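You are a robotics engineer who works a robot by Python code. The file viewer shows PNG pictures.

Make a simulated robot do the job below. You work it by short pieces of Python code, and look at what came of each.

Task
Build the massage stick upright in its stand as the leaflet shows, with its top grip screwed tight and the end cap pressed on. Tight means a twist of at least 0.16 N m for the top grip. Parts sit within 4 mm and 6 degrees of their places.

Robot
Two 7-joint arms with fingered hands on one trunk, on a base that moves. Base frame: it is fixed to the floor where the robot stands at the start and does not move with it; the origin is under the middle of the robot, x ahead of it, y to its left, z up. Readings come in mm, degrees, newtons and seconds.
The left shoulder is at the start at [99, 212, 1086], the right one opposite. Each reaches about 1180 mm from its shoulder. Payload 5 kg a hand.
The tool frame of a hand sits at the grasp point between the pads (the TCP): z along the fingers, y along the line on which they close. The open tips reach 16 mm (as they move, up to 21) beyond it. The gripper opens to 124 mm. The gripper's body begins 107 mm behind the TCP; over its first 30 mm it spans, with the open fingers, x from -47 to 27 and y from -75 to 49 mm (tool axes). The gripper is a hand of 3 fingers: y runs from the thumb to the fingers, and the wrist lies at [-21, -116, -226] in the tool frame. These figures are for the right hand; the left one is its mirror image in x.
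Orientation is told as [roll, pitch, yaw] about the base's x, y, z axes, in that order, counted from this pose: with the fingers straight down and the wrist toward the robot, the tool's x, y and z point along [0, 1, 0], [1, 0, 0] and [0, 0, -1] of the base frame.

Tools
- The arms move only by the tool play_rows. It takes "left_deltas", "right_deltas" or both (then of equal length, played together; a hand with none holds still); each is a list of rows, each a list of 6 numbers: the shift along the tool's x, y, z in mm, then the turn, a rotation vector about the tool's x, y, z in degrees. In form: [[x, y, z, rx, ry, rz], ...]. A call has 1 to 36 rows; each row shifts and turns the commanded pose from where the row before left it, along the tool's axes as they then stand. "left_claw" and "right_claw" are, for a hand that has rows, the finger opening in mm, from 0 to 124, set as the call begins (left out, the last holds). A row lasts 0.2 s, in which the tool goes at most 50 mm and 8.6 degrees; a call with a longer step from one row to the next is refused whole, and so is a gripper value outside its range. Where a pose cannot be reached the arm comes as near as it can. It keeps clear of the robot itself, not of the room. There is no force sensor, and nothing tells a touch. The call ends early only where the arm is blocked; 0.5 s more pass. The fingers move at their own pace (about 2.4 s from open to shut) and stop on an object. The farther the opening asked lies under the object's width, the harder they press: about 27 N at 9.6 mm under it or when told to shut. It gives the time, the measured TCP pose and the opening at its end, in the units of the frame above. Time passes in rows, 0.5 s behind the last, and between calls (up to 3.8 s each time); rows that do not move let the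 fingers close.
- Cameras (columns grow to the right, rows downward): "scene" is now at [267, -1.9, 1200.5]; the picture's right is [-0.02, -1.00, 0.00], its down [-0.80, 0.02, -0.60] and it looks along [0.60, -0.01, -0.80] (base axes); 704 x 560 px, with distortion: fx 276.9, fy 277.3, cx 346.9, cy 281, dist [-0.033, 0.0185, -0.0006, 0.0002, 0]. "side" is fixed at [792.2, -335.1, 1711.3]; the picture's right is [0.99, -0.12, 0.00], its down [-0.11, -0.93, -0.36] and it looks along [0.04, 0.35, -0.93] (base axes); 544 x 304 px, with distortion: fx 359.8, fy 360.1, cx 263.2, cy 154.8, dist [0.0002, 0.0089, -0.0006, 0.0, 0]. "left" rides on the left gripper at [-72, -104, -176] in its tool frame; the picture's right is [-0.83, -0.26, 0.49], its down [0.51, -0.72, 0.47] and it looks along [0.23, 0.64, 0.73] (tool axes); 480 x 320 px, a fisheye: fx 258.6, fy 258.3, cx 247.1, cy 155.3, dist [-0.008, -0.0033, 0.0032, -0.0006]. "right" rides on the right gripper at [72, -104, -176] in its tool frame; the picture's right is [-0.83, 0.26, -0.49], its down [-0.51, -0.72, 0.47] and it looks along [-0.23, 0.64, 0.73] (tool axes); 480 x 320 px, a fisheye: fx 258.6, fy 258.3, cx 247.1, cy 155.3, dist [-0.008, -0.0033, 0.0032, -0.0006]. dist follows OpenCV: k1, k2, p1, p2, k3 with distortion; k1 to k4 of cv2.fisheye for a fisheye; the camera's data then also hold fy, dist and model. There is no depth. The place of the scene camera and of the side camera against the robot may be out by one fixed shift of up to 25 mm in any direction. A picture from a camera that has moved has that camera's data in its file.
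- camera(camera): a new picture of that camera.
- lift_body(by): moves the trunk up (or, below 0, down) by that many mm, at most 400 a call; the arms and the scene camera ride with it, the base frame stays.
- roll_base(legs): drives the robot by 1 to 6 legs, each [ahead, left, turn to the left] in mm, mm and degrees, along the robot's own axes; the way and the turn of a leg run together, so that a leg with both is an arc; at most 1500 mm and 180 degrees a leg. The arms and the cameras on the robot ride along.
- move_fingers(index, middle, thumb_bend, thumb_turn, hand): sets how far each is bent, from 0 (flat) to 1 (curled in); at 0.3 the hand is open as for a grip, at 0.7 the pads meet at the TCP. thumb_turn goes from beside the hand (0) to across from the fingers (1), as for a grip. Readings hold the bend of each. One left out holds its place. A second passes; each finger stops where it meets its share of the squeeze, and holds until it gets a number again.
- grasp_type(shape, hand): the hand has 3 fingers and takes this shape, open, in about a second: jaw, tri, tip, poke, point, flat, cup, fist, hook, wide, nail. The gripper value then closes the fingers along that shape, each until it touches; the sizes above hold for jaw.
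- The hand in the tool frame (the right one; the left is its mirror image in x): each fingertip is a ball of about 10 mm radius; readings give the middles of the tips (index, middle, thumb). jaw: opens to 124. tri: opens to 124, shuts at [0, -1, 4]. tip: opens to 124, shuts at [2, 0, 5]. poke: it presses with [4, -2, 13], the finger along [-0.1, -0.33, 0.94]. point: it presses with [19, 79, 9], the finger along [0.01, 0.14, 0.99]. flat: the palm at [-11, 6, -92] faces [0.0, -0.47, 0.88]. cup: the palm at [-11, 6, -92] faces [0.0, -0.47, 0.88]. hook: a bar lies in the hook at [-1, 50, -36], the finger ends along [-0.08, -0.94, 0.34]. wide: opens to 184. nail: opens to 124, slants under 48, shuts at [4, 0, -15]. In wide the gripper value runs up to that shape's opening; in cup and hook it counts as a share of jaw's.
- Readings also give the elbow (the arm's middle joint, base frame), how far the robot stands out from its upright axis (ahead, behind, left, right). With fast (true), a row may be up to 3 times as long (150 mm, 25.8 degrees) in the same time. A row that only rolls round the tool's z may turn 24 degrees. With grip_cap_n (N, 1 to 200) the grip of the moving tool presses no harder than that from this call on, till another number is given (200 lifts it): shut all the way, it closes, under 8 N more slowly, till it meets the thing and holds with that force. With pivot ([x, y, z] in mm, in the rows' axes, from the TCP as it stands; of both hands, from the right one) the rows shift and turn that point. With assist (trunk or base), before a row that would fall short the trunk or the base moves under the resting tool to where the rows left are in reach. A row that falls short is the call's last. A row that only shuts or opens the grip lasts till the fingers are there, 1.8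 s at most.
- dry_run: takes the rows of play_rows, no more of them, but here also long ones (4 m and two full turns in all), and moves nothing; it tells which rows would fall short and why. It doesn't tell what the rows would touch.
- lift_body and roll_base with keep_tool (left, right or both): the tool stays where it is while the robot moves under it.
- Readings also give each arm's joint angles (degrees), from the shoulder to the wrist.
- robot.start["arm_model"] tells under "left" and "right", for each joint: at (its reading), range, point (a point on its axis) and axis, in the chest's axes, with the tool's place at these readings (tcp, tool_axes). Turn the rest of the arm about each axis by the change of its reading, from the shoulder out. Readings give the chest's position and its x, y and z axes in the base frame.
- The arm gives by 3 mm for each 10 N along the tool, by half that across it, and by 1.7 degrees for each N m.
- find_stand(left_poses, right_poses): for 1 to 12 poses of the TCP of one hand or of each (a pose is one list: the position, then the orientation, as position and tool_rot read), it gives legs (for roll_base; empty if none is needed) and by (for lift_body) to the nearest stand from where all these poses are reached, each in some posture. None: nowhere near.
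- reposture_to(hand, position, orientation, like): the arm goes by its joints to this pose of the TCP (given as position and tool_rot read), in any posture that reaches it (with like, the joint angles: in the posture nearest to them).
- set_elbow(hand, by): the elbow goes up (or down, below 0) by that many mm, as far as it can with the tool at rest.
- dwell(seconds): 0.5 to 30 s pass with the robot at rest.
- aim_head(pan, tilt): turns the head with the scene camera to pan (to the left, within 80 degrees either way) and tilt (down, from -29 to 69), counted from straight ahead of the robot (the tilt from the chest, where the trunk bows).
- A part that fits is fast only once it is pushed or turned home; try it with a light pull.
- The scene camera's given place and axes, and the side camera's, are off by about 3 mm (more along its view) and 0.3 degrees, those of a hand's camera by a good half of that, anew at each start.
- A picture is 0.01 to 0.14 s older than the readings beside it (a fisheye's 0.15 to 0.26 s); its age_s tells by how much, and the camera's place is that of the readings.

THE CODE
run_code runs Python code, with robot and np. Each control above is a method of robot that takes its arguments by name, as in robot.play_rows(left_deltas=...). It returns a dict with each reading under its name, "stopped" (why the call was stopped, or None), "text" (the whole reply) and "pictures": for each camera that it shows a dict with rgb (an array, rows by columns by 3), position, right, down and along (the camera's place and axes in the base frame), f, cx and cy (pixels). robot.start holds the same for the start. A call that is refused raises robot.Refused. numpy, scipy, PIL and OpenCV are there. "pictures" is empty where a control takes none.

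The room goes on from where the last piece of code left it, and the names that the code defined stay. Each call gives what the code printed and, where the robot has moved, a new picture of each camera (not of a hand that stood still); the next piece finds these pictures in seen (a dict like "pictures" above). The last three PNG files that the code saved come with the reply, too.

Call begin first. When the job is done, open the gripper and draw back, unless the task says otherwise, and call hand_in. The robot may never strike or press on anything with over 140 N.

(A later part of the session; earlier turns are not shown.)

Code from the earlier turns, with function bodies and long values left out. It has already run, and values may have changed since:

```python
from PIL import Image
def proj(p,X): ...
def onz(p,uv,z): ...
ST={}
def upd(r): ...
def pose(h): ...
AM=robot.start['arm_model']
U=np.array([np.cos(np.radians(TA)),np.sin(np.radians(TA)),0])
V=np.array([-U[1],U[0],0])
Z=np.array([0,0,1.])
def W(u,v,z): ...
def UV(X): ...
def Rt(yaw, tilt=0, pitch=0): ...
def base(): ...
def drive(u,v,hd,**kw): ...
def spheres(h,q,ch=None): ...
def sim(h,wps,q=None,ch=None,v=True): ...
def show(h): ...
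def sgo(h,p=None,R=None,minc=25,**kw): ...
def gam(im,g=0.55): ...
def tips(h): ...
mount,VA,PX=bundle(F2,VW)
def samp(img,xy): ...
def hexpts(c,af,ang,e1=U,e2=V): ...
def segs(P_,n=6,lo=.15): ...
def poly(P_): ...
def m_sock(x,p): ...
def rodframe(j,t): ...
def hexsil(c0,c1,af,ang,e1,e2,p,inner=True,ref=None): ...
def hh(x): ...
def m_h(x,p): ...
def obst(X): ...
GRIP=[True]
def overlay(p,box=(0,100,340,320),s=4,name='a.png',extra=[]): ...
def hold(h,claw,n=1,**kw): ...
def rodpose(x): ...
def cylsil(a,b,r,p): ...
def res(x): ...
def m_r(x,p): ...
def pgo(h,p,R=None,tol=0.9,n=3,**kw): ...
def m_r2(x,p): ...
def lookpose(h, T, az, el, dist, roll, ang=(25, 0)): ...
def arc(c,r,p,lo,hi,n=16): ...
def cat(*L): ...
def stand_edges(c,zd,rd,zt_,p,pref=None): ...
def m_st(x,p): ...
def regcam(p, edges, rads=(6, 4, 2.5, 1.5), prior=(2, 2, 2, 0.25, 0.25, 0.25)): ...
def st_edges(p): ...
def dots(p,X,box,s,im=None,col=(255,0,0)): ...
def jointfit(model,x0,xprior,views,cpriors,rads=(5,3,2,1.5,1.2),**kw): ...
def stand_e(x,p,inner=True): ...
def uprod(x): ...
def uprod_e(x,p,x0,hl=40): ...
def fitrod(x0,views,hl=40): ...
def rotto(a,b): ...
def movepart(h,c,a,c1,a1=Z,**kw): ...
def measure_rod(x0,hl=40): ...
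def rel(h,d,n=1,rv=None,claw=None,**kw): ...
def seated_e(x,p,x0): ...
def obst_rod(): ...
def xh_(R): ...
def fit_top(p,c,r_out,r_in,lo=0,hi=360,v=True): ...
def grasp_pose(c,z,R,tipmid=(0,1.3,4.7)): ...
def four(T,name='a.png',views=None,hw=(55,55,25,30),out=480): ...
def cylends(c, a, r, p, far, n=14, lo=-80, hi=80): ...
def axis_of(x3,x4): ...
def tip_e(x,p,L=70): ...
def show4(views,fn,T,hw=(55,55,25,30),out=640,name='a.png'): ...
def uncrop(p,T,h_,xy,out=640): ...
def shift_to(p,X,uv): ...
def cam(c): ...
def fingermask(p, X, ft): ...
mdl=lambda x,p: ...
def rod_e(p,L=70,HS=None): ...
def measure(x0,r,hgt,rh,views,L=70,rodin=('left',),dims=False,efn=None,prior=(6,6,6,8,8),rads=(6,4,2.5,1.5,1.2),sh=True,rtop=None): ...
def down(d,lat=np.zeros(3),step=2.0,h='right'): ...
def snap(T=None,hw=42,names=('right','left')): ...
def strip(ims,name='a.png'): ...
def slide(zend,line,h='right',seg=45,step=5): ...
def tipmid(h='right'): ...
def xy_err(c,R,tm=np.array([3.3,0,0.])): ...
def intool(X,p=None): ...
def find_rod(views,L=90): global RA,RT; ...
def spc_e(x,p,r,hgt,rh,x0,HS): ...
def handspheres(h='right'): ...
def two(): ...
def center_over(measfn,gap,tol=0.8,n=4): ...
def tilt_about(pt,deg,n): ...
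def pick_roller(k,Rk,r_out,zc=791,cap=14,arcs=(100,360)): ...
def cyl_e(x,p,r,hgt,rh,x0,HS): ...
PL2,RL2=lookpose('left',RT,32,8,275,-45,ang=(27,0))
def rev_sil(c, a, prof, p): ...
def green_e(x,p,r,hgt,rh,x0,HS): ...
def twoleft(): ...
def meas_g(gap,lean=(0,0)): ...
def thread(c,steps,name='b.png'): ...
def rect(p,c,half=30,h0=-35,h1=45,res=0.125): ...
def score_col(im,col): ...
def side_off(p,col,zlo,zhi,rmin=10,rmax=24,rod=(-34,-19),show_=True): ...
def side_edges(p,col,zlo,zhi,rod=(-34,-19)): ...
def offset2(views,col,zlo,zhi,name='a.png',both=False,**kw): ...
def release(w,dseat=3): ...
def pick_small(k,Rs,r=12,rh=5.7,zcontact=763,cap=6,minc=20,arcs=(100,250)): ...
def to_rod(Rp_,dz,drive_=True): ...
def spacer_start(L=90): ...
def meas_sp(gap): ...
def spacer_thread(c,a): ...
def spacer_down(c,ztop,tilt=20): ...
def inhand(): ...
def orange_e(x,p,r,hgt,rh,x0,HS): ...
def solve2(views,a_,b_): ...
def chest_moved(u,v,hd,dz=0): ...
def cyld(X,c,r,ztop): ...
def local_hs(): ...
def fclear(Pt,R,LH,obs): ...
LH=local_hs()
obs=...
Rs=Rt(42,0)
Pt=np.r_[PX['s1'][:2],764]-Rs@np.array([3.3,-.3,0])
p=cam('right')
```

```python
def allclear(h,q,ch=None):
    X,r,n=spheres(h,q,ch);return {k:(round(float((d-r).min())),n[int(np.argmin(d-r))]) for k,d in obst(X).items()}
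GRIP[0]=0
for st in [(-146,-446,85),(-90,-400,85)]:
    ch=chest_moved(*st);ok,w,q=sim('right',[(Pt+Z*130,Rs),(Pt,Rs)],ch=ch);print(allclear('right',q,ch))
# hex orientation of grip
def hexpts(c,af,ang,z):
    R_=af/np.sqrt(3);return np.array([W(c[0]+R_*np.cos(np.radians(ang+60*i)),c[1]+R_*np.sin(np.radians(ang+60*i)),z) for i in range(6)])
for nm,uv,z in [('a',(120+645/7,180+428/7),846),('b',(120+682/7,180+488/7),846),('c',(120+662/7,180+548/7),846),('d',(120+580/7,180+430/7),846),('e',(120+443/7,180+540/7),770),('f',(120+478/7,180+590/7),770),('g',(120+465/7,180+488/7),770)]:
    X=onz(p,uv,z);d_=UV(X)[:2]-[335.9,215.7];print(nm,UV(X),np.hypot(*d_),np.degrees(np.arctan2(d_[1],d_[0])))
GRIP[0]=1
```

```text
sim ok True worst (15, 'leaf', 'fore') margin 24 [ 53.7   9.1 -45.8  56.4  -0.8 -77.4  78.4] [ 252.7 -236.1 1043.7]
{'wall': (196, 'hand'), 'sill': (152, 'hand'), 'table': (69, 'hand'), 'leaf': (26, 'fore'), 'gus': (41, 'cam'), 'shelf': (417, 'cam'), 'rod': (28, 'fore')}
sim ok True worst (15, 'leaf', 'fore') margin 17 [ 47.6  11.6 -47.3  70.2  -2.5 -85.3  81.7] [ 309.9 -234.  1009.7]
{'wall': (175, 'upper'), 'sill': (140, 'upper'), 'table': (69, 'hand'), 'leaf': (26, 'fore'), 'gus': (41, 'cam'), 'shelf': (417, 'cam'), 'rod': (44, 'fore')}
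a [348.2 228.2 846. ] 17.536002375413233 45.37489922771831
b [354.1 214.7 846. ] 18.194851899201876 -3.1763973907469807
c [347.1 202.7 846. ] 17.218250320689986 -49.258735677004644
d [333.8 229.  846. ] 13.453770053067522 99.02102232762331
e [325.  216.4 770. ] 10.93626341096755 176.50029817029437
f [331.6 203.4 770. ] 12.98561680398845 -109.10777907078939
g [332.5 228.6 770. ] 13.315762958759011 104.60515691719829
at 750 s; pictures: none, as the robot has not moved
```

```python
sgo('right',W(290,230,1010),Rt(75,0),smm=12,sdeg=2.5)
sgo('left',PL2,RL2,smm=14,sdeg=3.5)
drive(-95,-405,85,keep_tool='left');show('right');show('left')
Rs=Rt(43,0);Pt=np.r_[PX['s1'][:2],764]-Rs@np.array([3.3,-.3,0])
sgo('right',Pt+Z*190+U*25,Rt(55,0),smm=10,sdeg=2,minc=12)
sgo('right',Pt+Z*110,Rs,smm=8,sdeg=1.5,minc=12)
def look_s1():
    robot.dwell(seconds=0.5);ims=[]
    for n,hw in(('right',70),('left',45),('scene',45)):
        p=cam(n);c=proj(p,W(330,245,830)).astype(int)
        ims.append(np.array(Image.fromarray(gam(p['rgb'],.8)).crop((c[0]-hw,c[1]-hw,c[0]+hw,c[1]+hw)).resize((540,540),Image.BICUBIC)))
    return np.hstack(ims)
Image.fromarray(look_s1()).save('a.png')
```

```text
right UV [ 292.1  230.5 1011.9] [ 0.   0.  74.9] w 33.8 j [ 58.  22. -43.  92.  19. -90.  49.] elb [ 349. -280. 1086.] (77, 'rod', 'cam') t 751.2
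left UV [  28.5  103.7 1008.7] [-67.6  -4.2 115.4] w 0.3 j [ -2.  17.  -9. 130.  16. -40.  73.] elb [-472. -328.  911.] (160, 'rod', 'hand') t 754.3
base [ -94.  -405.4] 85.0 t 756.4
right UV [ 343.2  271.4 1009.6] [ 0.  0. 75.] w 33.8 j [ 58.  22. -44.  92.  19. -90.  49.] elb [ 398. -239. 1088.] (88, 'wall', 'upper') t 756.4
left UV [  28.5  101.8 1009.2] [-67.5  -4.4 115.3] w 0.3 j [-11.  20.  -5. 136.  18. -37.  73.] elb [-474. -338.  930.] (162, 'rod', 'hand') t 756.4
right UV [368.2 265.6 954.7] [ 0.2 -0.1 54.9] w 33.8 j [ 54.  18. -43.  87.   8. -94.  64.] elb [ 372. -231. 1060.] (93, 'rod', 'fore') t 758.9
right UV [346.1 264.  874.2] [ 0.   0.3 43.2] w 33.8 j [ 51.  13. -45.  80.   1. -95.  76.] elb [ 331. -226. 1035.] (36, 'leaf', 'cam') t 761.5
at 762 s; pictures: scene, right, left, side, a.png
```

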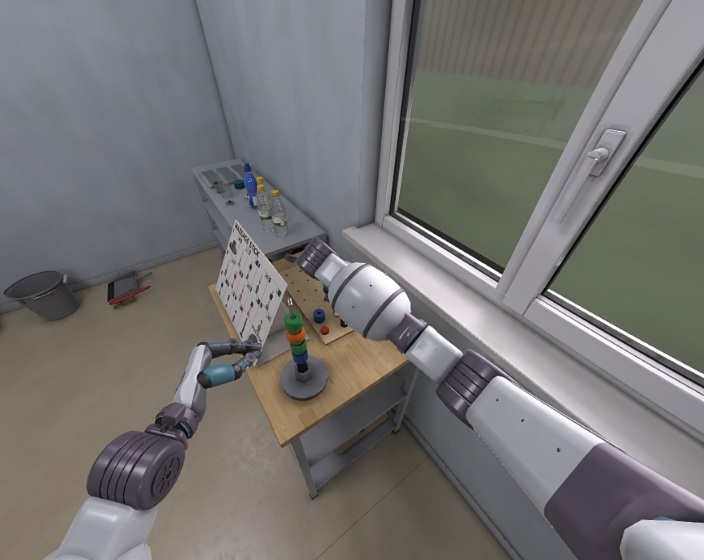

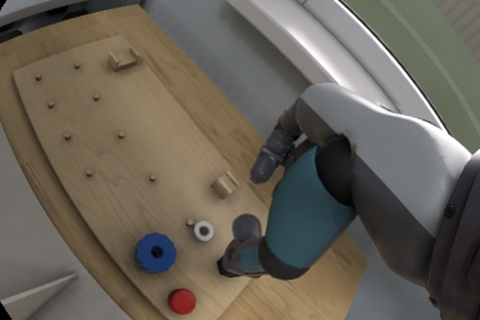

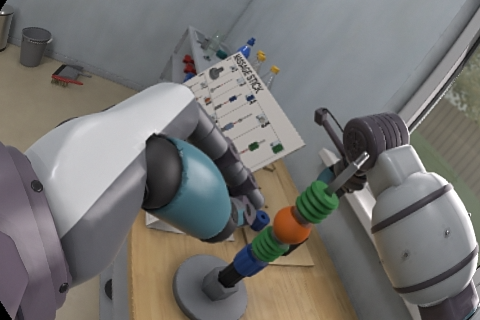

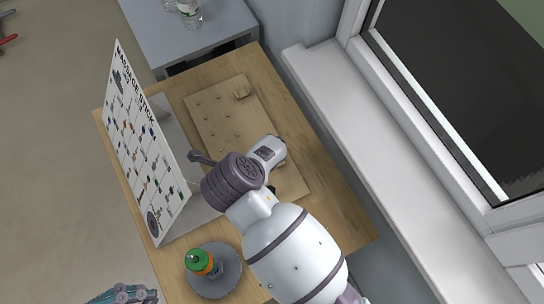

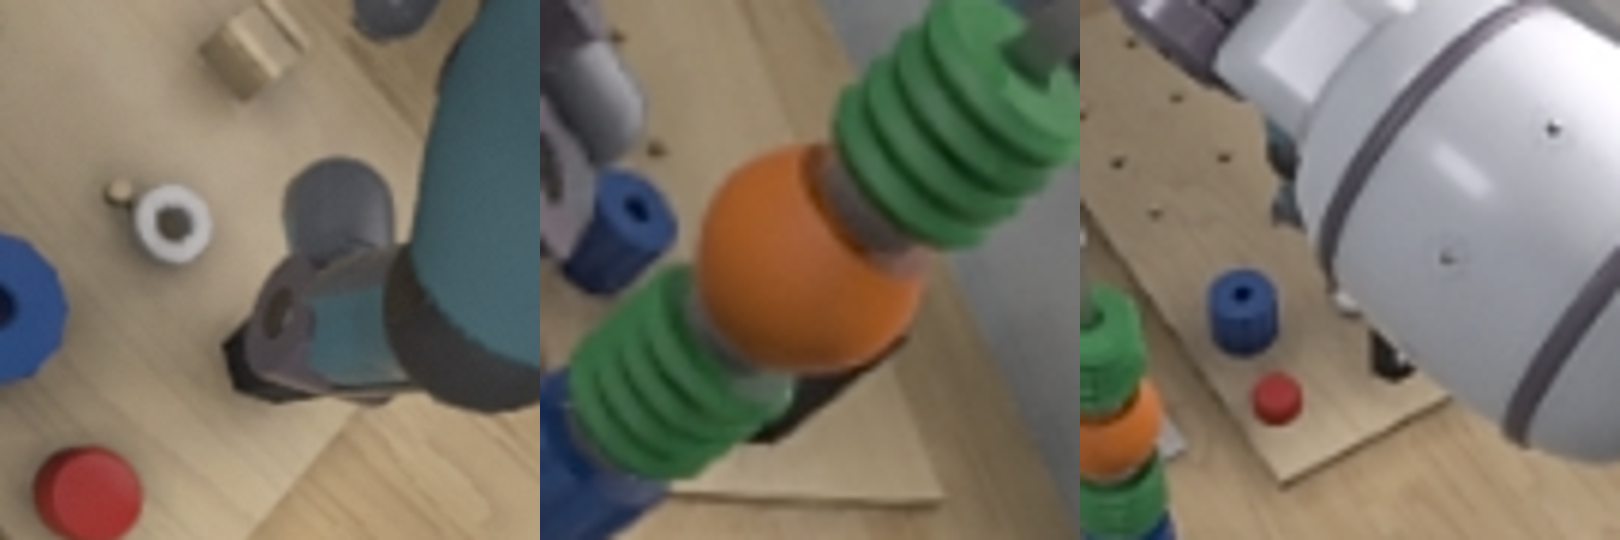

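```python
print(UV(cam('left')['position']))
for dv,du,dz in [(-80,30,0),(-80,60,-30),(-90,60,0)]:
    sim('left',[(PL2+V*dv+U*du+Z*dz,RL2)])
print([AM['left']['range'][i] for i in range(7)])
```

```text
[ -95.9  -20.3 1133.4]
sim ok True worst (156, 'rod', 'hand') margin 3 [-17.7  12.1 -11.  141.    8.6 -36.5  70.1] [-441.6 -418.9  936.6]
sim ok True worst (138, 'rod', 'hand') margin 7 [-16.5   9.  -13.8 136.2   6.  -33.6  68.8] [-414.1 -424.9  928.7]
sim ok True worst (142, 'rod', 'hand') margin 4 [-16.5   8.3 -14.4 140.1   4.7 -37.8  69.2] [-408.3 -428.2  927.9]
[[-66.0, 170.0], [-23.0, 147.0], [-147.0, 147.0], [2.0, 144.0], [-164.0, 164.0], [-115.0, 115.0], [-172.0, 172.0]]
at 762 s; pictures: none, as the robot has not moved
```

```python
sgo('left',PL2-V*75+U*65-Z*30,RL2,smm=12)
Image.fromarray(look_s1()).save('a.png')
```

```text
left UV [ 93.8  30.2 980.4] [-67.7  -4.  115.4] w 0.3 j [-14.  12. -16. 136.   2. -34.  75.] elb [-426. -400.  922.] (129, 'rod', 'hand') t 764.3
at 765 s; pictures: scene, left, side, a.png
```

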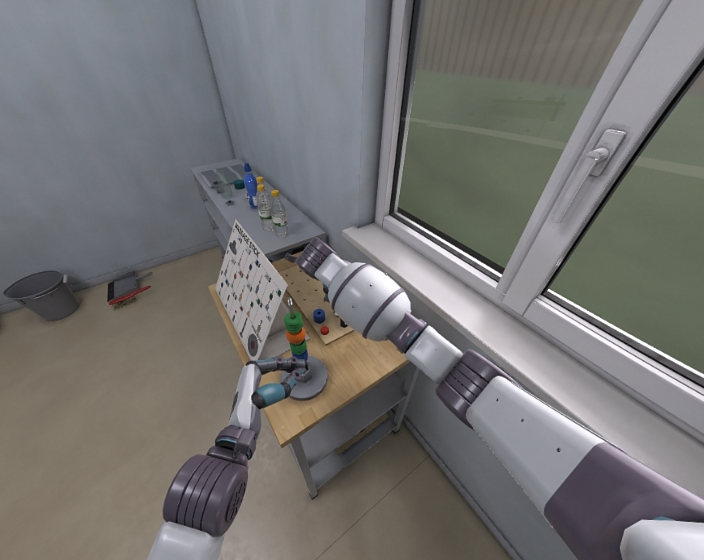

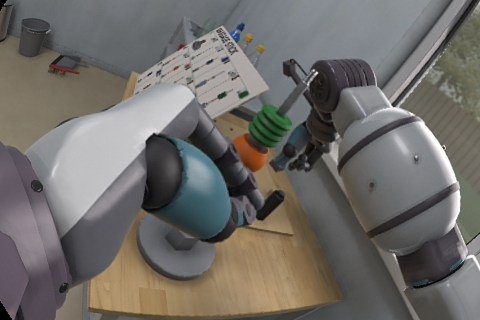

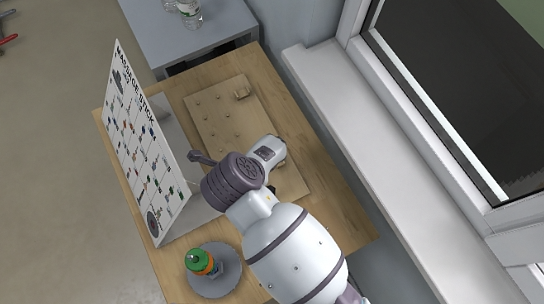

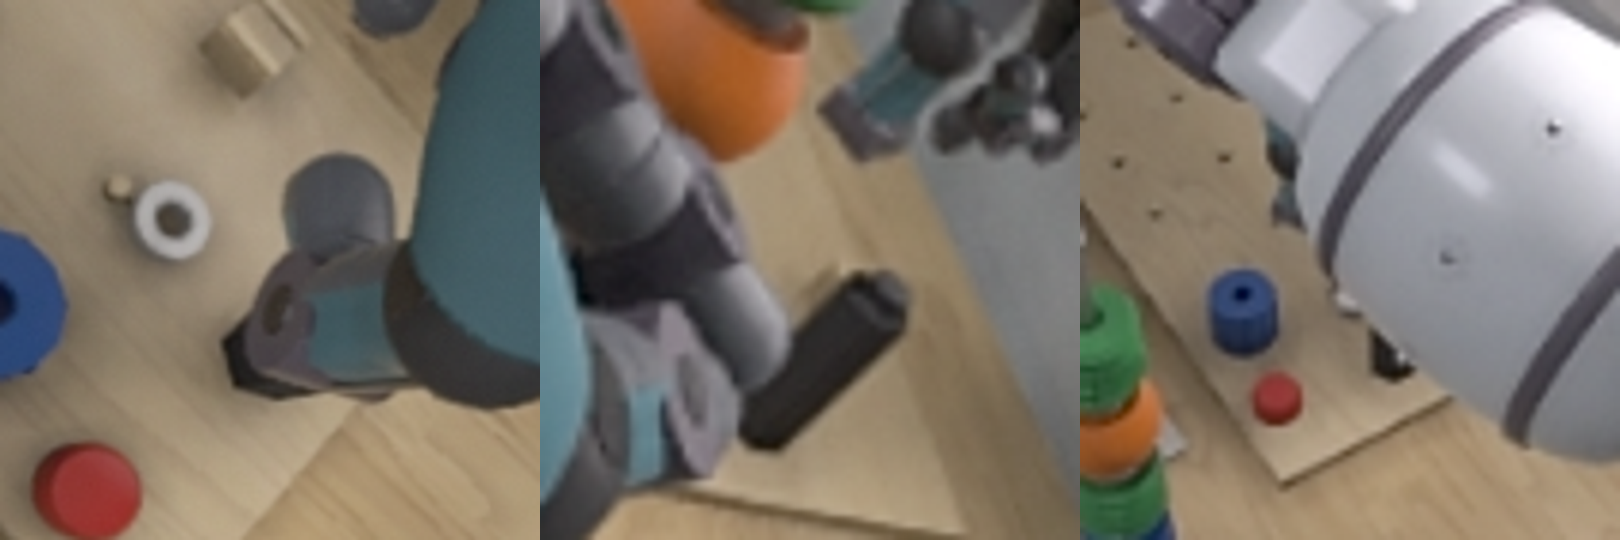

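```python
p=cam('left');P_,R_=pose('right')
pts=[P_+R_@np.array(x) for x in ST['right_fingertips']]
grid=[P_+R_@np.array([x,y,z]) for x in (-37,) for y in (-25,0,25) for z in (-50,-70,-90)]
c=proj(p,P_+Z*60).astype(int)
Image.fromarray(dots(p,np.array(pts+grid),(c[0]-45,c[1]-45,c[0]+45,c[1]+45),10)).save('a.png')
print(ST['right_fingertips'],{k:ST[k] for k in ST if 'right' in k and ('bend' in k or 'finger' in k)})
```

```text
[[4.2, 27.4, -13.5], [-13.5, -4.2, -57.0], [3.2, -27.0, -16.9]] {'right_bend': [0.7, 0.93, 0.5, 1.0], 'right_fingertips': [[4.2, 27.4, -13.5], [-13.5, -4.2, -57.0], [3.2, -27.0, -16.9]]}
at 765 s; pictures: a.png
```

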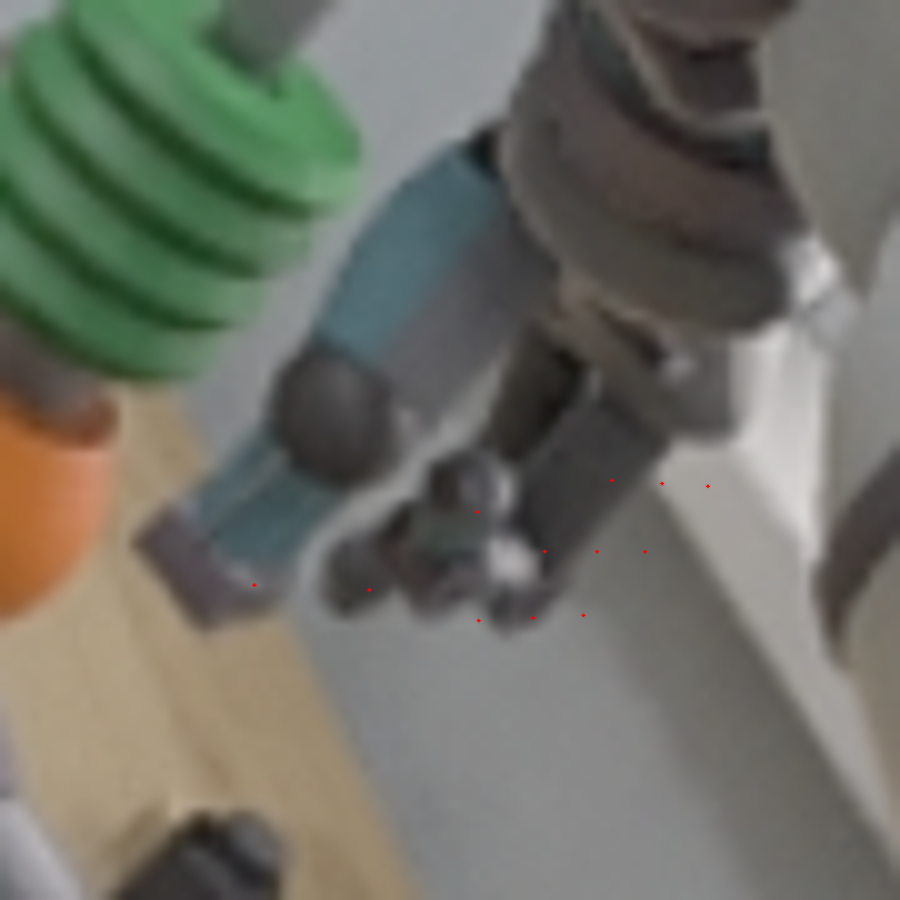

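```python
GRIP[0]=0
tm=np.array([3.5,-0.3,0])
p=cam('right');c=fit_top(p,PX['s1'],12,5.7,0,350)
e=down(55,xy_err(c,Rs,tm),step=5);im1=look_s1()
p=cam('right');c=fit_top(p,c,12,5.7,100,330);print(intool(c))
e=down(32,xy_err(c,Rs,tm)*0.8,step=4);im2=look_s1()
Image.fromarray(np.vstack([im1,im2])).save('a.png')
```

```text
fit [342.67, 267.17, 11.68, 5.77] med res px 0.1 n [60]
down 55 err uvz [-0.9  1.3  2. ] at [343.3 265.3 821. ] [0.0, 0.3, 43.3] w 33.8
fit [343.82, 266.94, 11.59, 5.73] med res px 0.11 n [58]
[ 1.3  1.3 41.1]
down 32 err uvz [ 0.9 -0.5 -0.1] at [345.9 263.6 788.9] [0.0, 0.3, 43.3] w 33.8
at 770 s; pictures: scene, right, side, a.png
```

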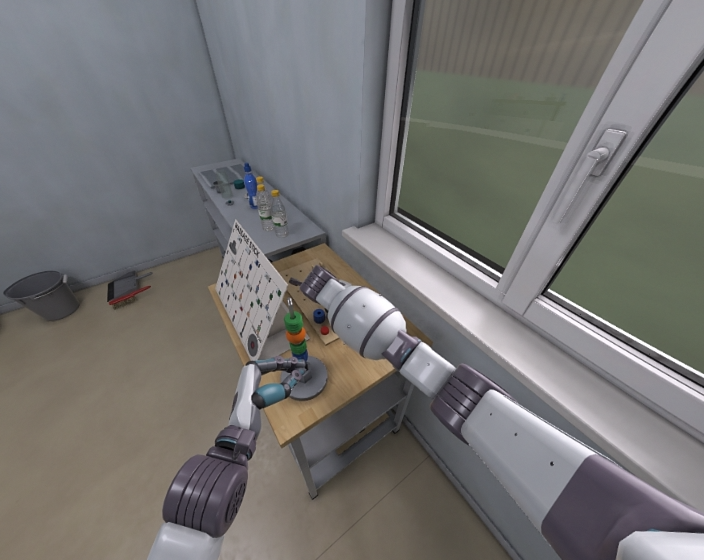

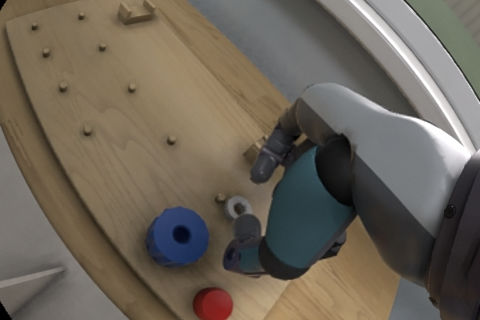

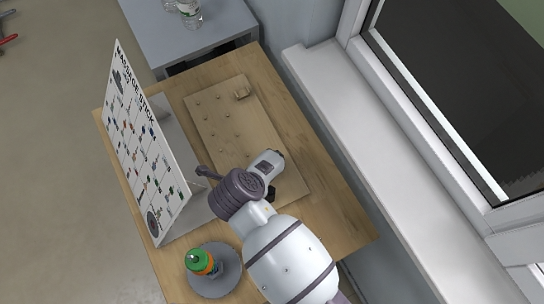

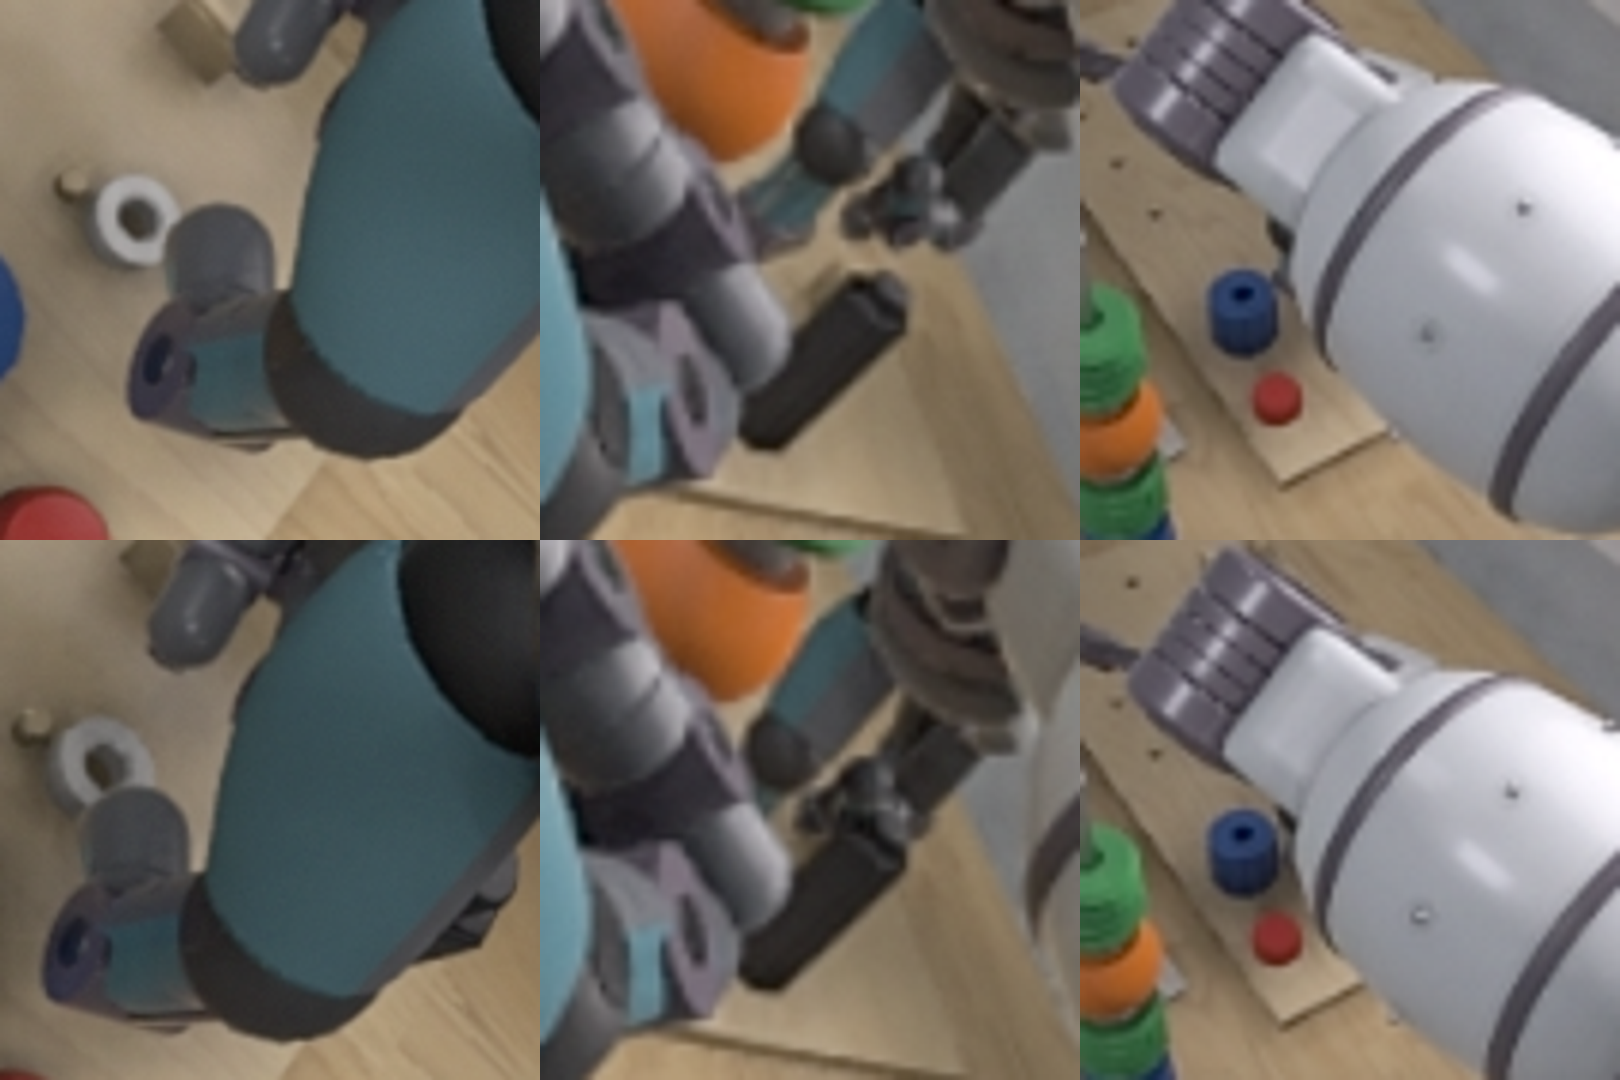

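```python
ims=[]
for d_ in (14,6):
    robot.dwell(seconds=0.5);p=cam('right');c=fit_top(p,c,12,5.7,100,250);off=intool(c)-tm;print('offset in tool',off[:2])
    lat=pose('right')[1]@np.r_[off[:2],0]*0.7;lat[2]=0
    e=down(d_,lat)
ims.append(look_s1())
down(3,step=1.5)
ims.append(look_s1());p=cam('right');c=fit_top(p,c,12,5.7,100,250);print(intool(c)-tm)
Image.fromarray(np.vstack(ims)).save('a.png')
```

```text
fit [343.79, 266.11, 12.18, 5.5] med res px 0.11 n [56]
offset in tool [-0.4 -0.6]
down 14 err uvz [-1.9  0.8 -1.1] at [343.7 264.  773.8] [-0.1, 0.0, 43.4] w 33.4
fit [343.1, 266.23, 12.16, 5.53] med res px 0.1 n [60]
offset in tool [-1.2  0.6]
down 6 err uvz [-1.5 -0.5  2.9] at [342.9 262.9 770.7] [-0.1, -0.5, 43.7] w 32.3
down 3 err uvz [ 0.1 -0.6  0.8] at [343.  262.3 768.5] [-0.1, -0.5, 43.7] w 33.6
fit [342.44, 265.71, 10.38, 5.59] med res px 0.26 n [59]
[ -0.2   1.2 -11.3]
at 776 s; pictures: scene, right, side, a.png
```

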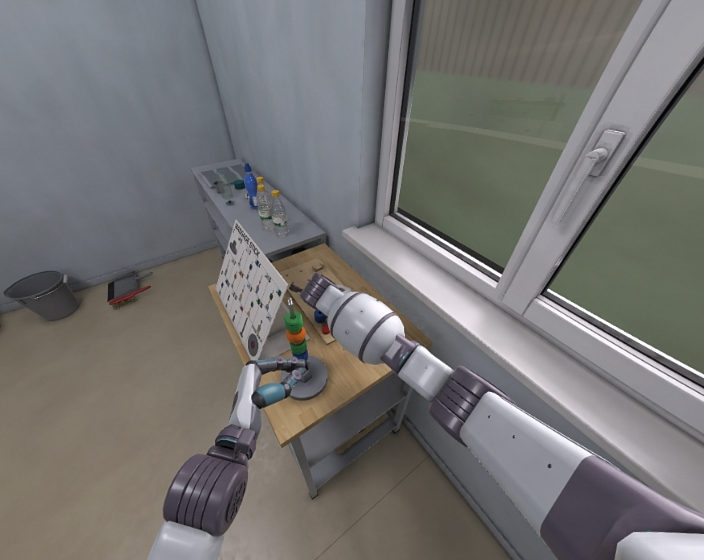

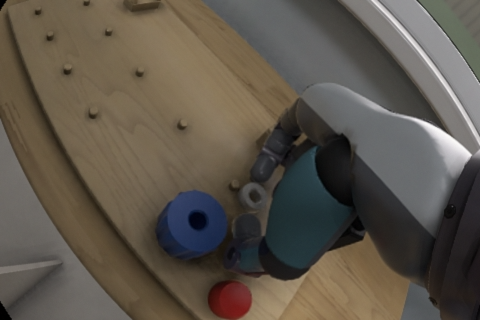

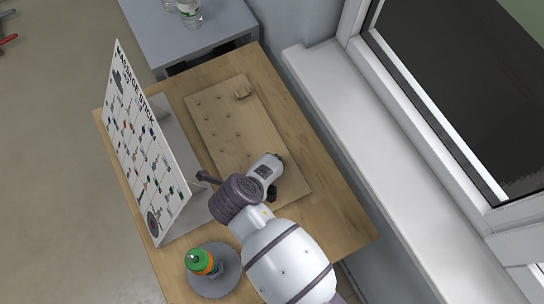

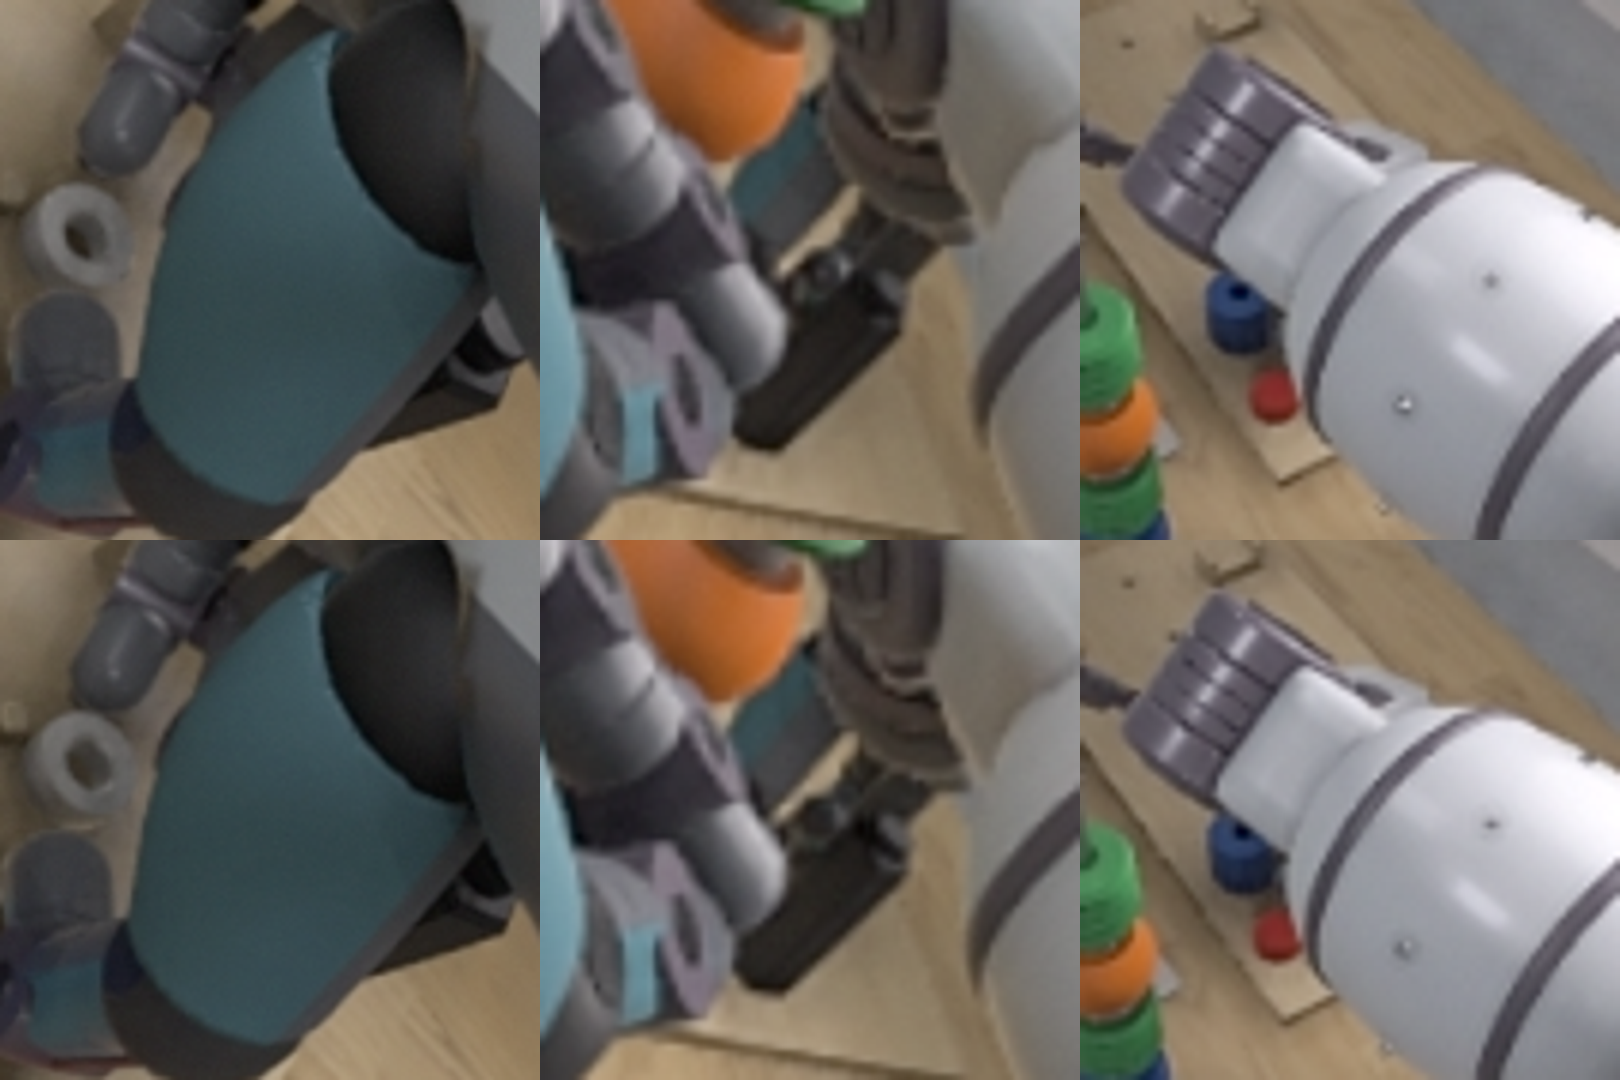

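```python
print(ST['chest position']);show('right')
for i in range(2):
    e=down(2,step=1);print(ST['right_fingertips'])
    robot.dwell(seconds=0.5);p=cam('right');c=fit_top(p,c,12,5.7,100,250);print(intool(c)-tm)
    if e[2]>1.7 and pose('right')[0][2]<766: break
strip([snap(names=('right',))])
```

```text
[670.3, -843.4, 1373.2]
right UV [343.  262.3 768.5] [-0.1 -0.5 43.7] w 33.6 j [ 48.  12. -47.  70.  -2. -84.  80.] elb [ 305. -240. 1009.] (25, 'leaf', 'fore') t 775.4
down 2 err uvz [-0.7  0.8 -0.6] at [342.4 263.1 765.9] [-0.1, -0.4, 43.6] w 33.0
[[4.4, 25.6, -13.4], [-13.5, -4.2, -57.0], [3.2, -27.0, -16.9]]
fit [342.2, 265.83, 10.06, 5.09] med res px 0.39 n [57]
[ -1.    1.3 -13.9]
down 2 err uvz [0.2 0.2 1.7] at [342.6 263.4 765.6] [-0.1, -0.5, 43.6] w 32.9
[[4.4, 26.1, -15.3], [-13.5, -4.2, -57.0], [3.2, -27.0, -16.9]]
fit [342.37, 265.74, 10.36, 5.54] med res px 0.42 n [54]
[ -1.2   1.2 -14.2]
at 779 s; pictures: scene, side, a.png
```

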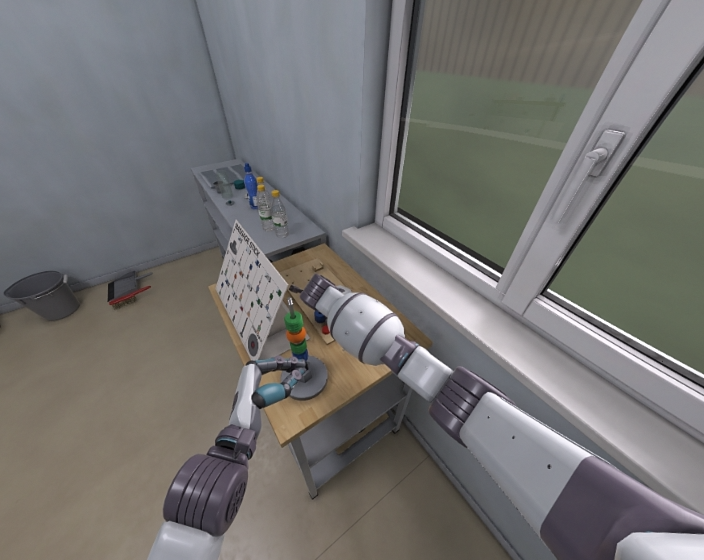

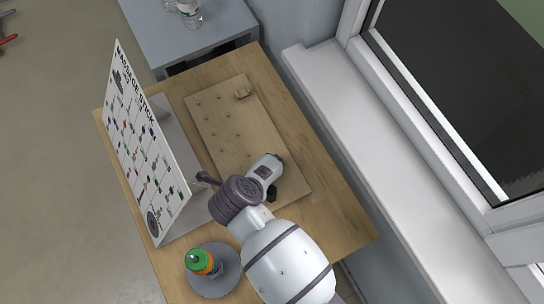

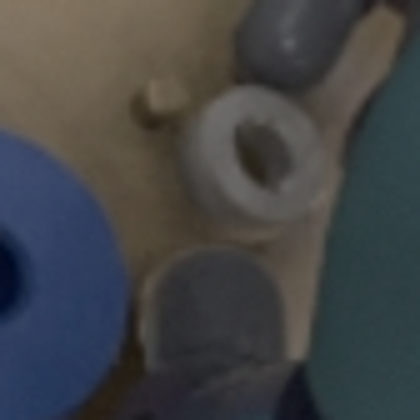

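```python
robot.dwell(seconds=0.6);p=cam('right');P_,R_=pose('right')
t=proj(p,P_).astype(int);print(t,p.get('age_s'))
uv=np.array([t[0]-42+262/5,t[1]-42+153/5]);c0=onz(p,uv,779.3);print(UV(c0),intool(c0))
c=fit_top(p,c0,12,5.7,100,250);print(intool(c)-tm)
pg=onz(p,np.array([t[0]-42+166/5,t[1]-42+95/5]),775.9);print('peg',UV(pg),UV(PX['peg4']))
pts=np.vstack([arc(c,12,p,0,350,36)[0],arc(c,5.7,p,0,350,16)[0],[P_+R_@np.array(f) for f in ST['right_fingertips']],arc(PX['b1'],19.5,p,0,350,36)[0],arc(PX['red'],14,p,0,350,36)[0],[PX['peg4']]])
Image.fromarray(dots(p,pts,(150,150,310,320),6)).save('a.png')
```

```text
[246 206] 0.228
[348.5 265.9 779.3] [  0.1   6.6 -13.6]
fit [348.38, 265.94, 12.63, 5.58] med res px 0.11 n [57]
[ -3.3   6.8 -13.6]
peg [344.5 283.6 775.9] [339.2 286.3 775.9]
at 779 s; pictures: scene, side, a.png
```

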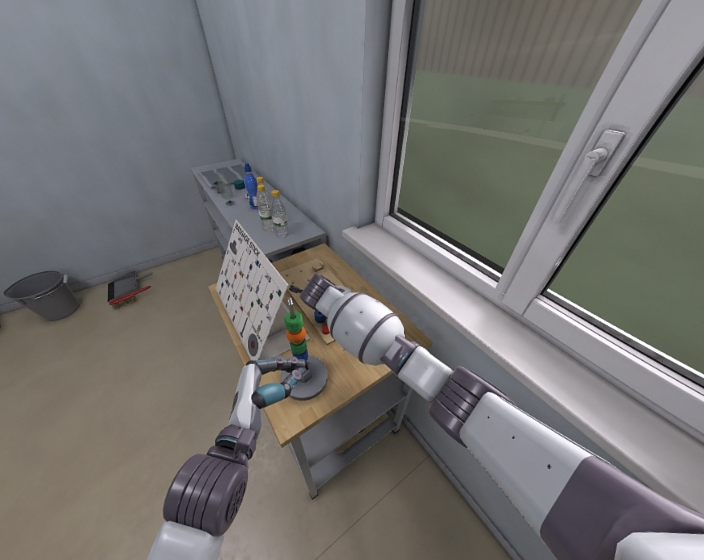

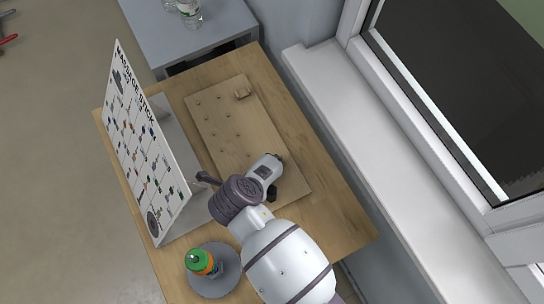

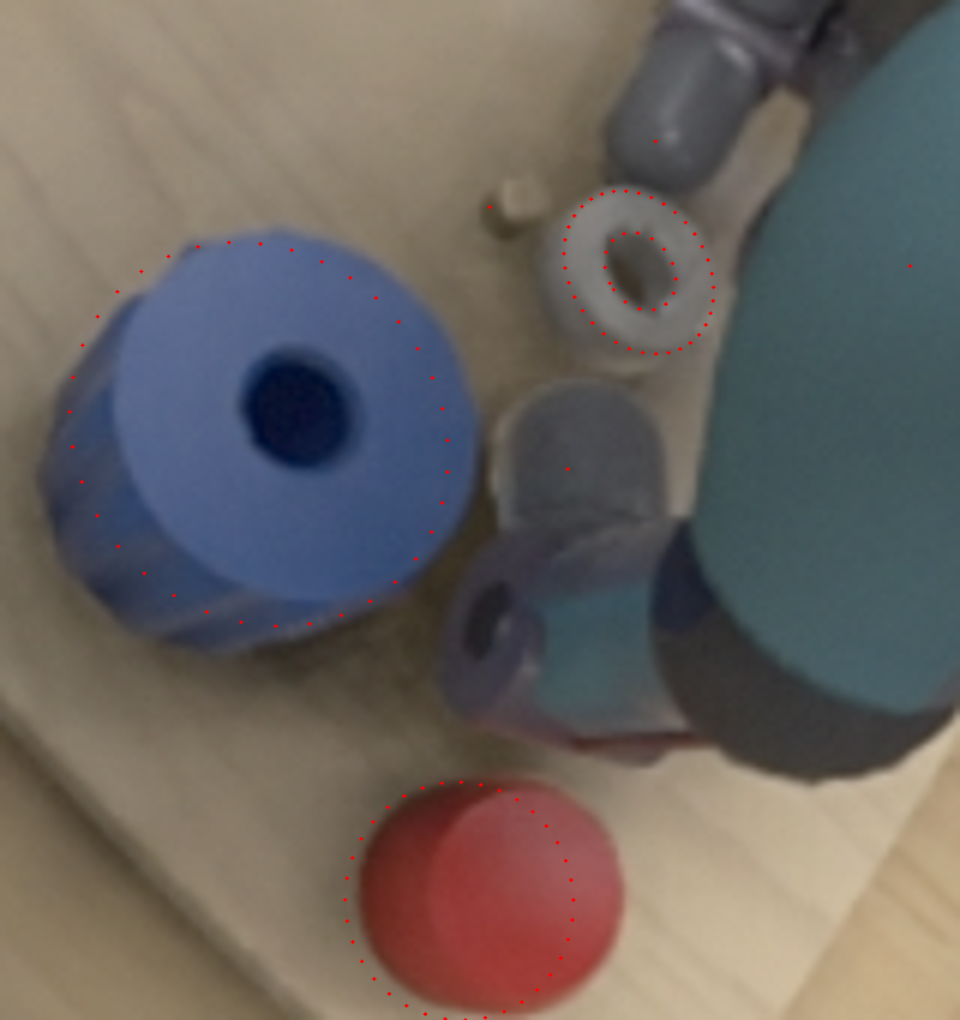

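```python
A0={n:cam(n) for n in('right','scene','side','left')};print(ST['chest position'],ST['chest axes'],base())
def s1state():
    robot.dwell(seconds=0.6);p=cam('right');best=None
    for c0 in (W(343,266,779.3),W(348,266,779.3)):
        c=fit_top(p,c0,12,5.7,100,250);print('   in tool',intool(c))
    return p
for i in range(2):
    down(-6,step=2);p=s1state()
print(ST['chest position'],ST['chest axes'],base())
pts=np.vstack([arc(PX['s1'],12,p,0,350,36)[0],arc(PX['b1'],19.5,p,0,350,36)[0],arc(PX['red'],14,p,0,350,36)[0],[PX['peg4']]])
Image.fromarray(dots(p,pts,(150,150,310,320),6)).save('a.png')
```

```text
[670.1, -842.7, 1372.3] [[0.0908, 0.9821, -0.1651], [-0.9958, 0.092, -0.0004], [0.0148, 0.1644, 0.9863]] [ 670.8 -837.7   85. ]
down -6 err uvz [ 2.2 -2.4 -2.4] at [344.8 261.  769.2] [-0.1, 0.1, 43.5] w 32.7
fit [345.55, 264.98, 10.57, 6.12] med res px 0.39 n [56]
   in tool [  3.4   2.2 -10.1]
fit [350.4, 266.67, 12.25, 5.75] med res px 0.15 n [60]
   in tool [  3.1   7.4 -10.1]
down -6 err uvz [ 1.2  1.1 -1.4] at [346.  262.1 773.8] [-0.1, 0.2, 43.3] w 33.4
fit [341.44, 267.01, 13.37, 3.12] med res px 0.33 n [57]
   in tool [ 6.2 -2.4 -5.5]
fit [349.8, 265.98, 12.25, 5.52] med res px 0.16 n [60]
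   in tool [ 2.1  5.  -5.5]
[670.3, -841.7, 1372.3] [[0.0907, 0.9819, -0.1661], [-0.9958, 0.092, 0.0], [0.0153, 0.1654, 0.9861]] [ 670.8 -837.7   85. ]
at 782 s; pictures: scene, right, side, a.png
```

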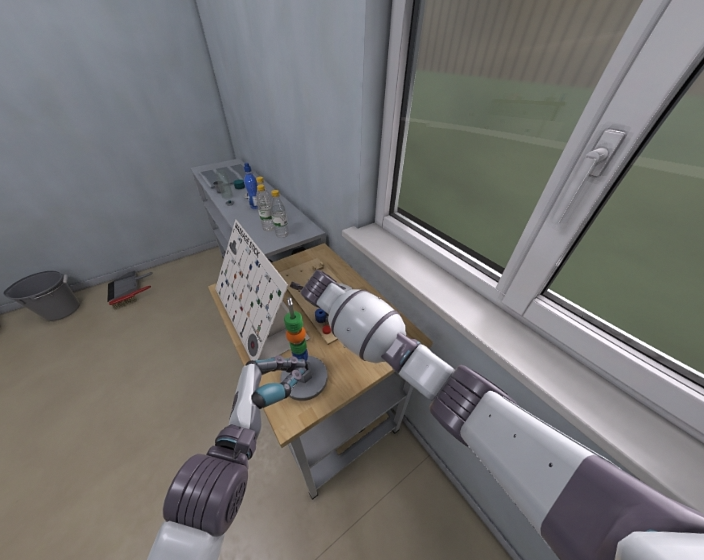

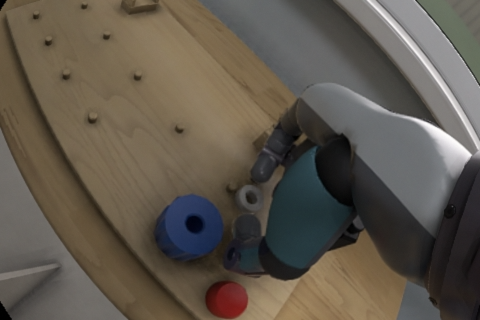

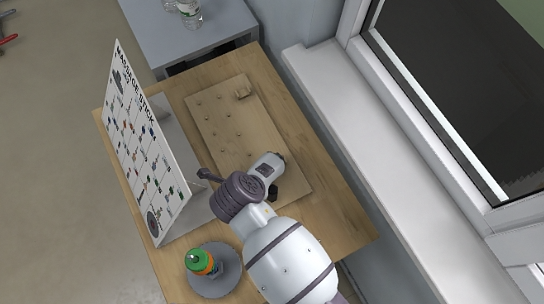

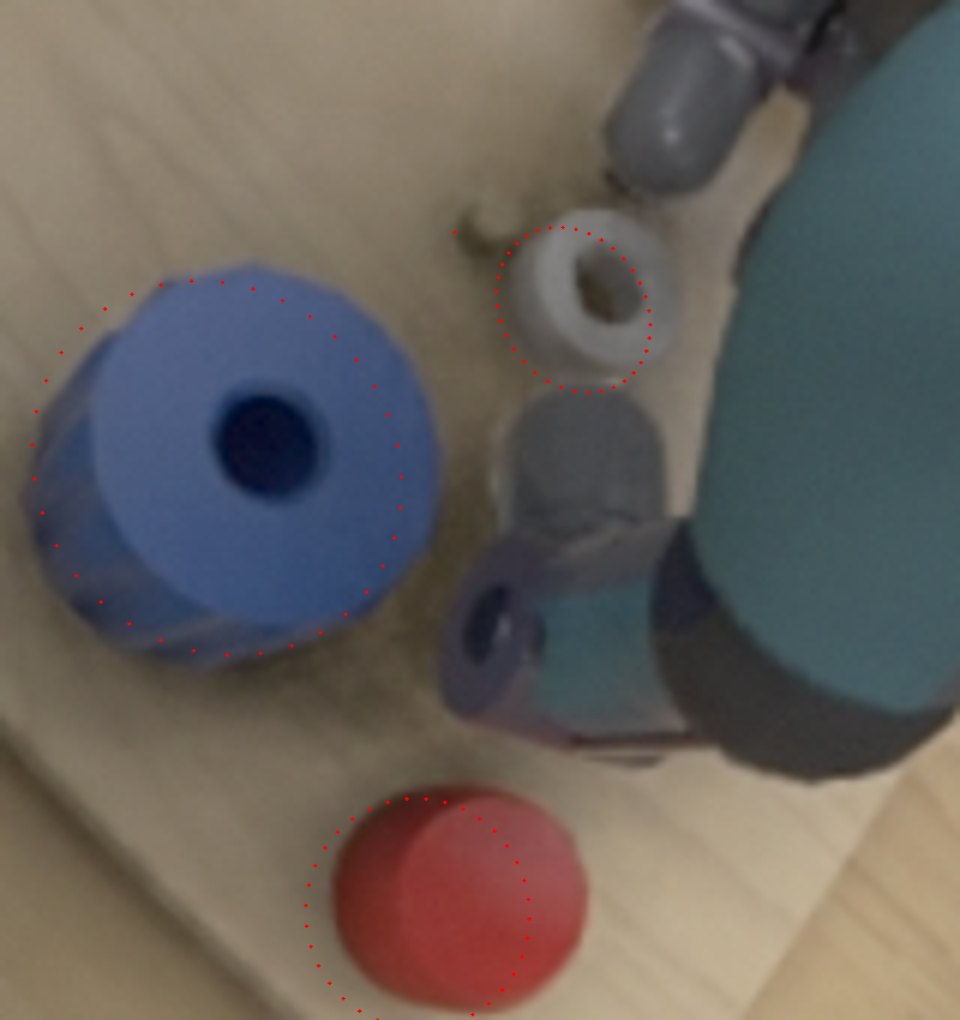

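```python
rel('right',Z*105-U*2,14)
robot.dwell(seconds=0.6);p=cam('right');pA=p
c=fit_top(p,W(349.5,266,779.3),12,5.7,0,350);print(UV(c))
Image.fromarray(np.array(Image.fromarray(gam(p['rgb'],.8)).crop((180,150,280,250)).resize((1000,1000),Image.BICUBIC))).save('a.png')
```

```text
right UV [344.3 261.  877.4] [-0.2  0.2 43.3] w 33.4 j [ 51.  14. -45.  80.   1. -96.  76.] elb [ 333. -229. 1032.] (33, 'leaf', 'cam') t 785.6
fit [351.15, 265.35, 11.61, 5.76] med res px 0.09 n [60]
[351.1 265.3 779.3]
at 786 s; pictures: scene, right, side, a.png
```

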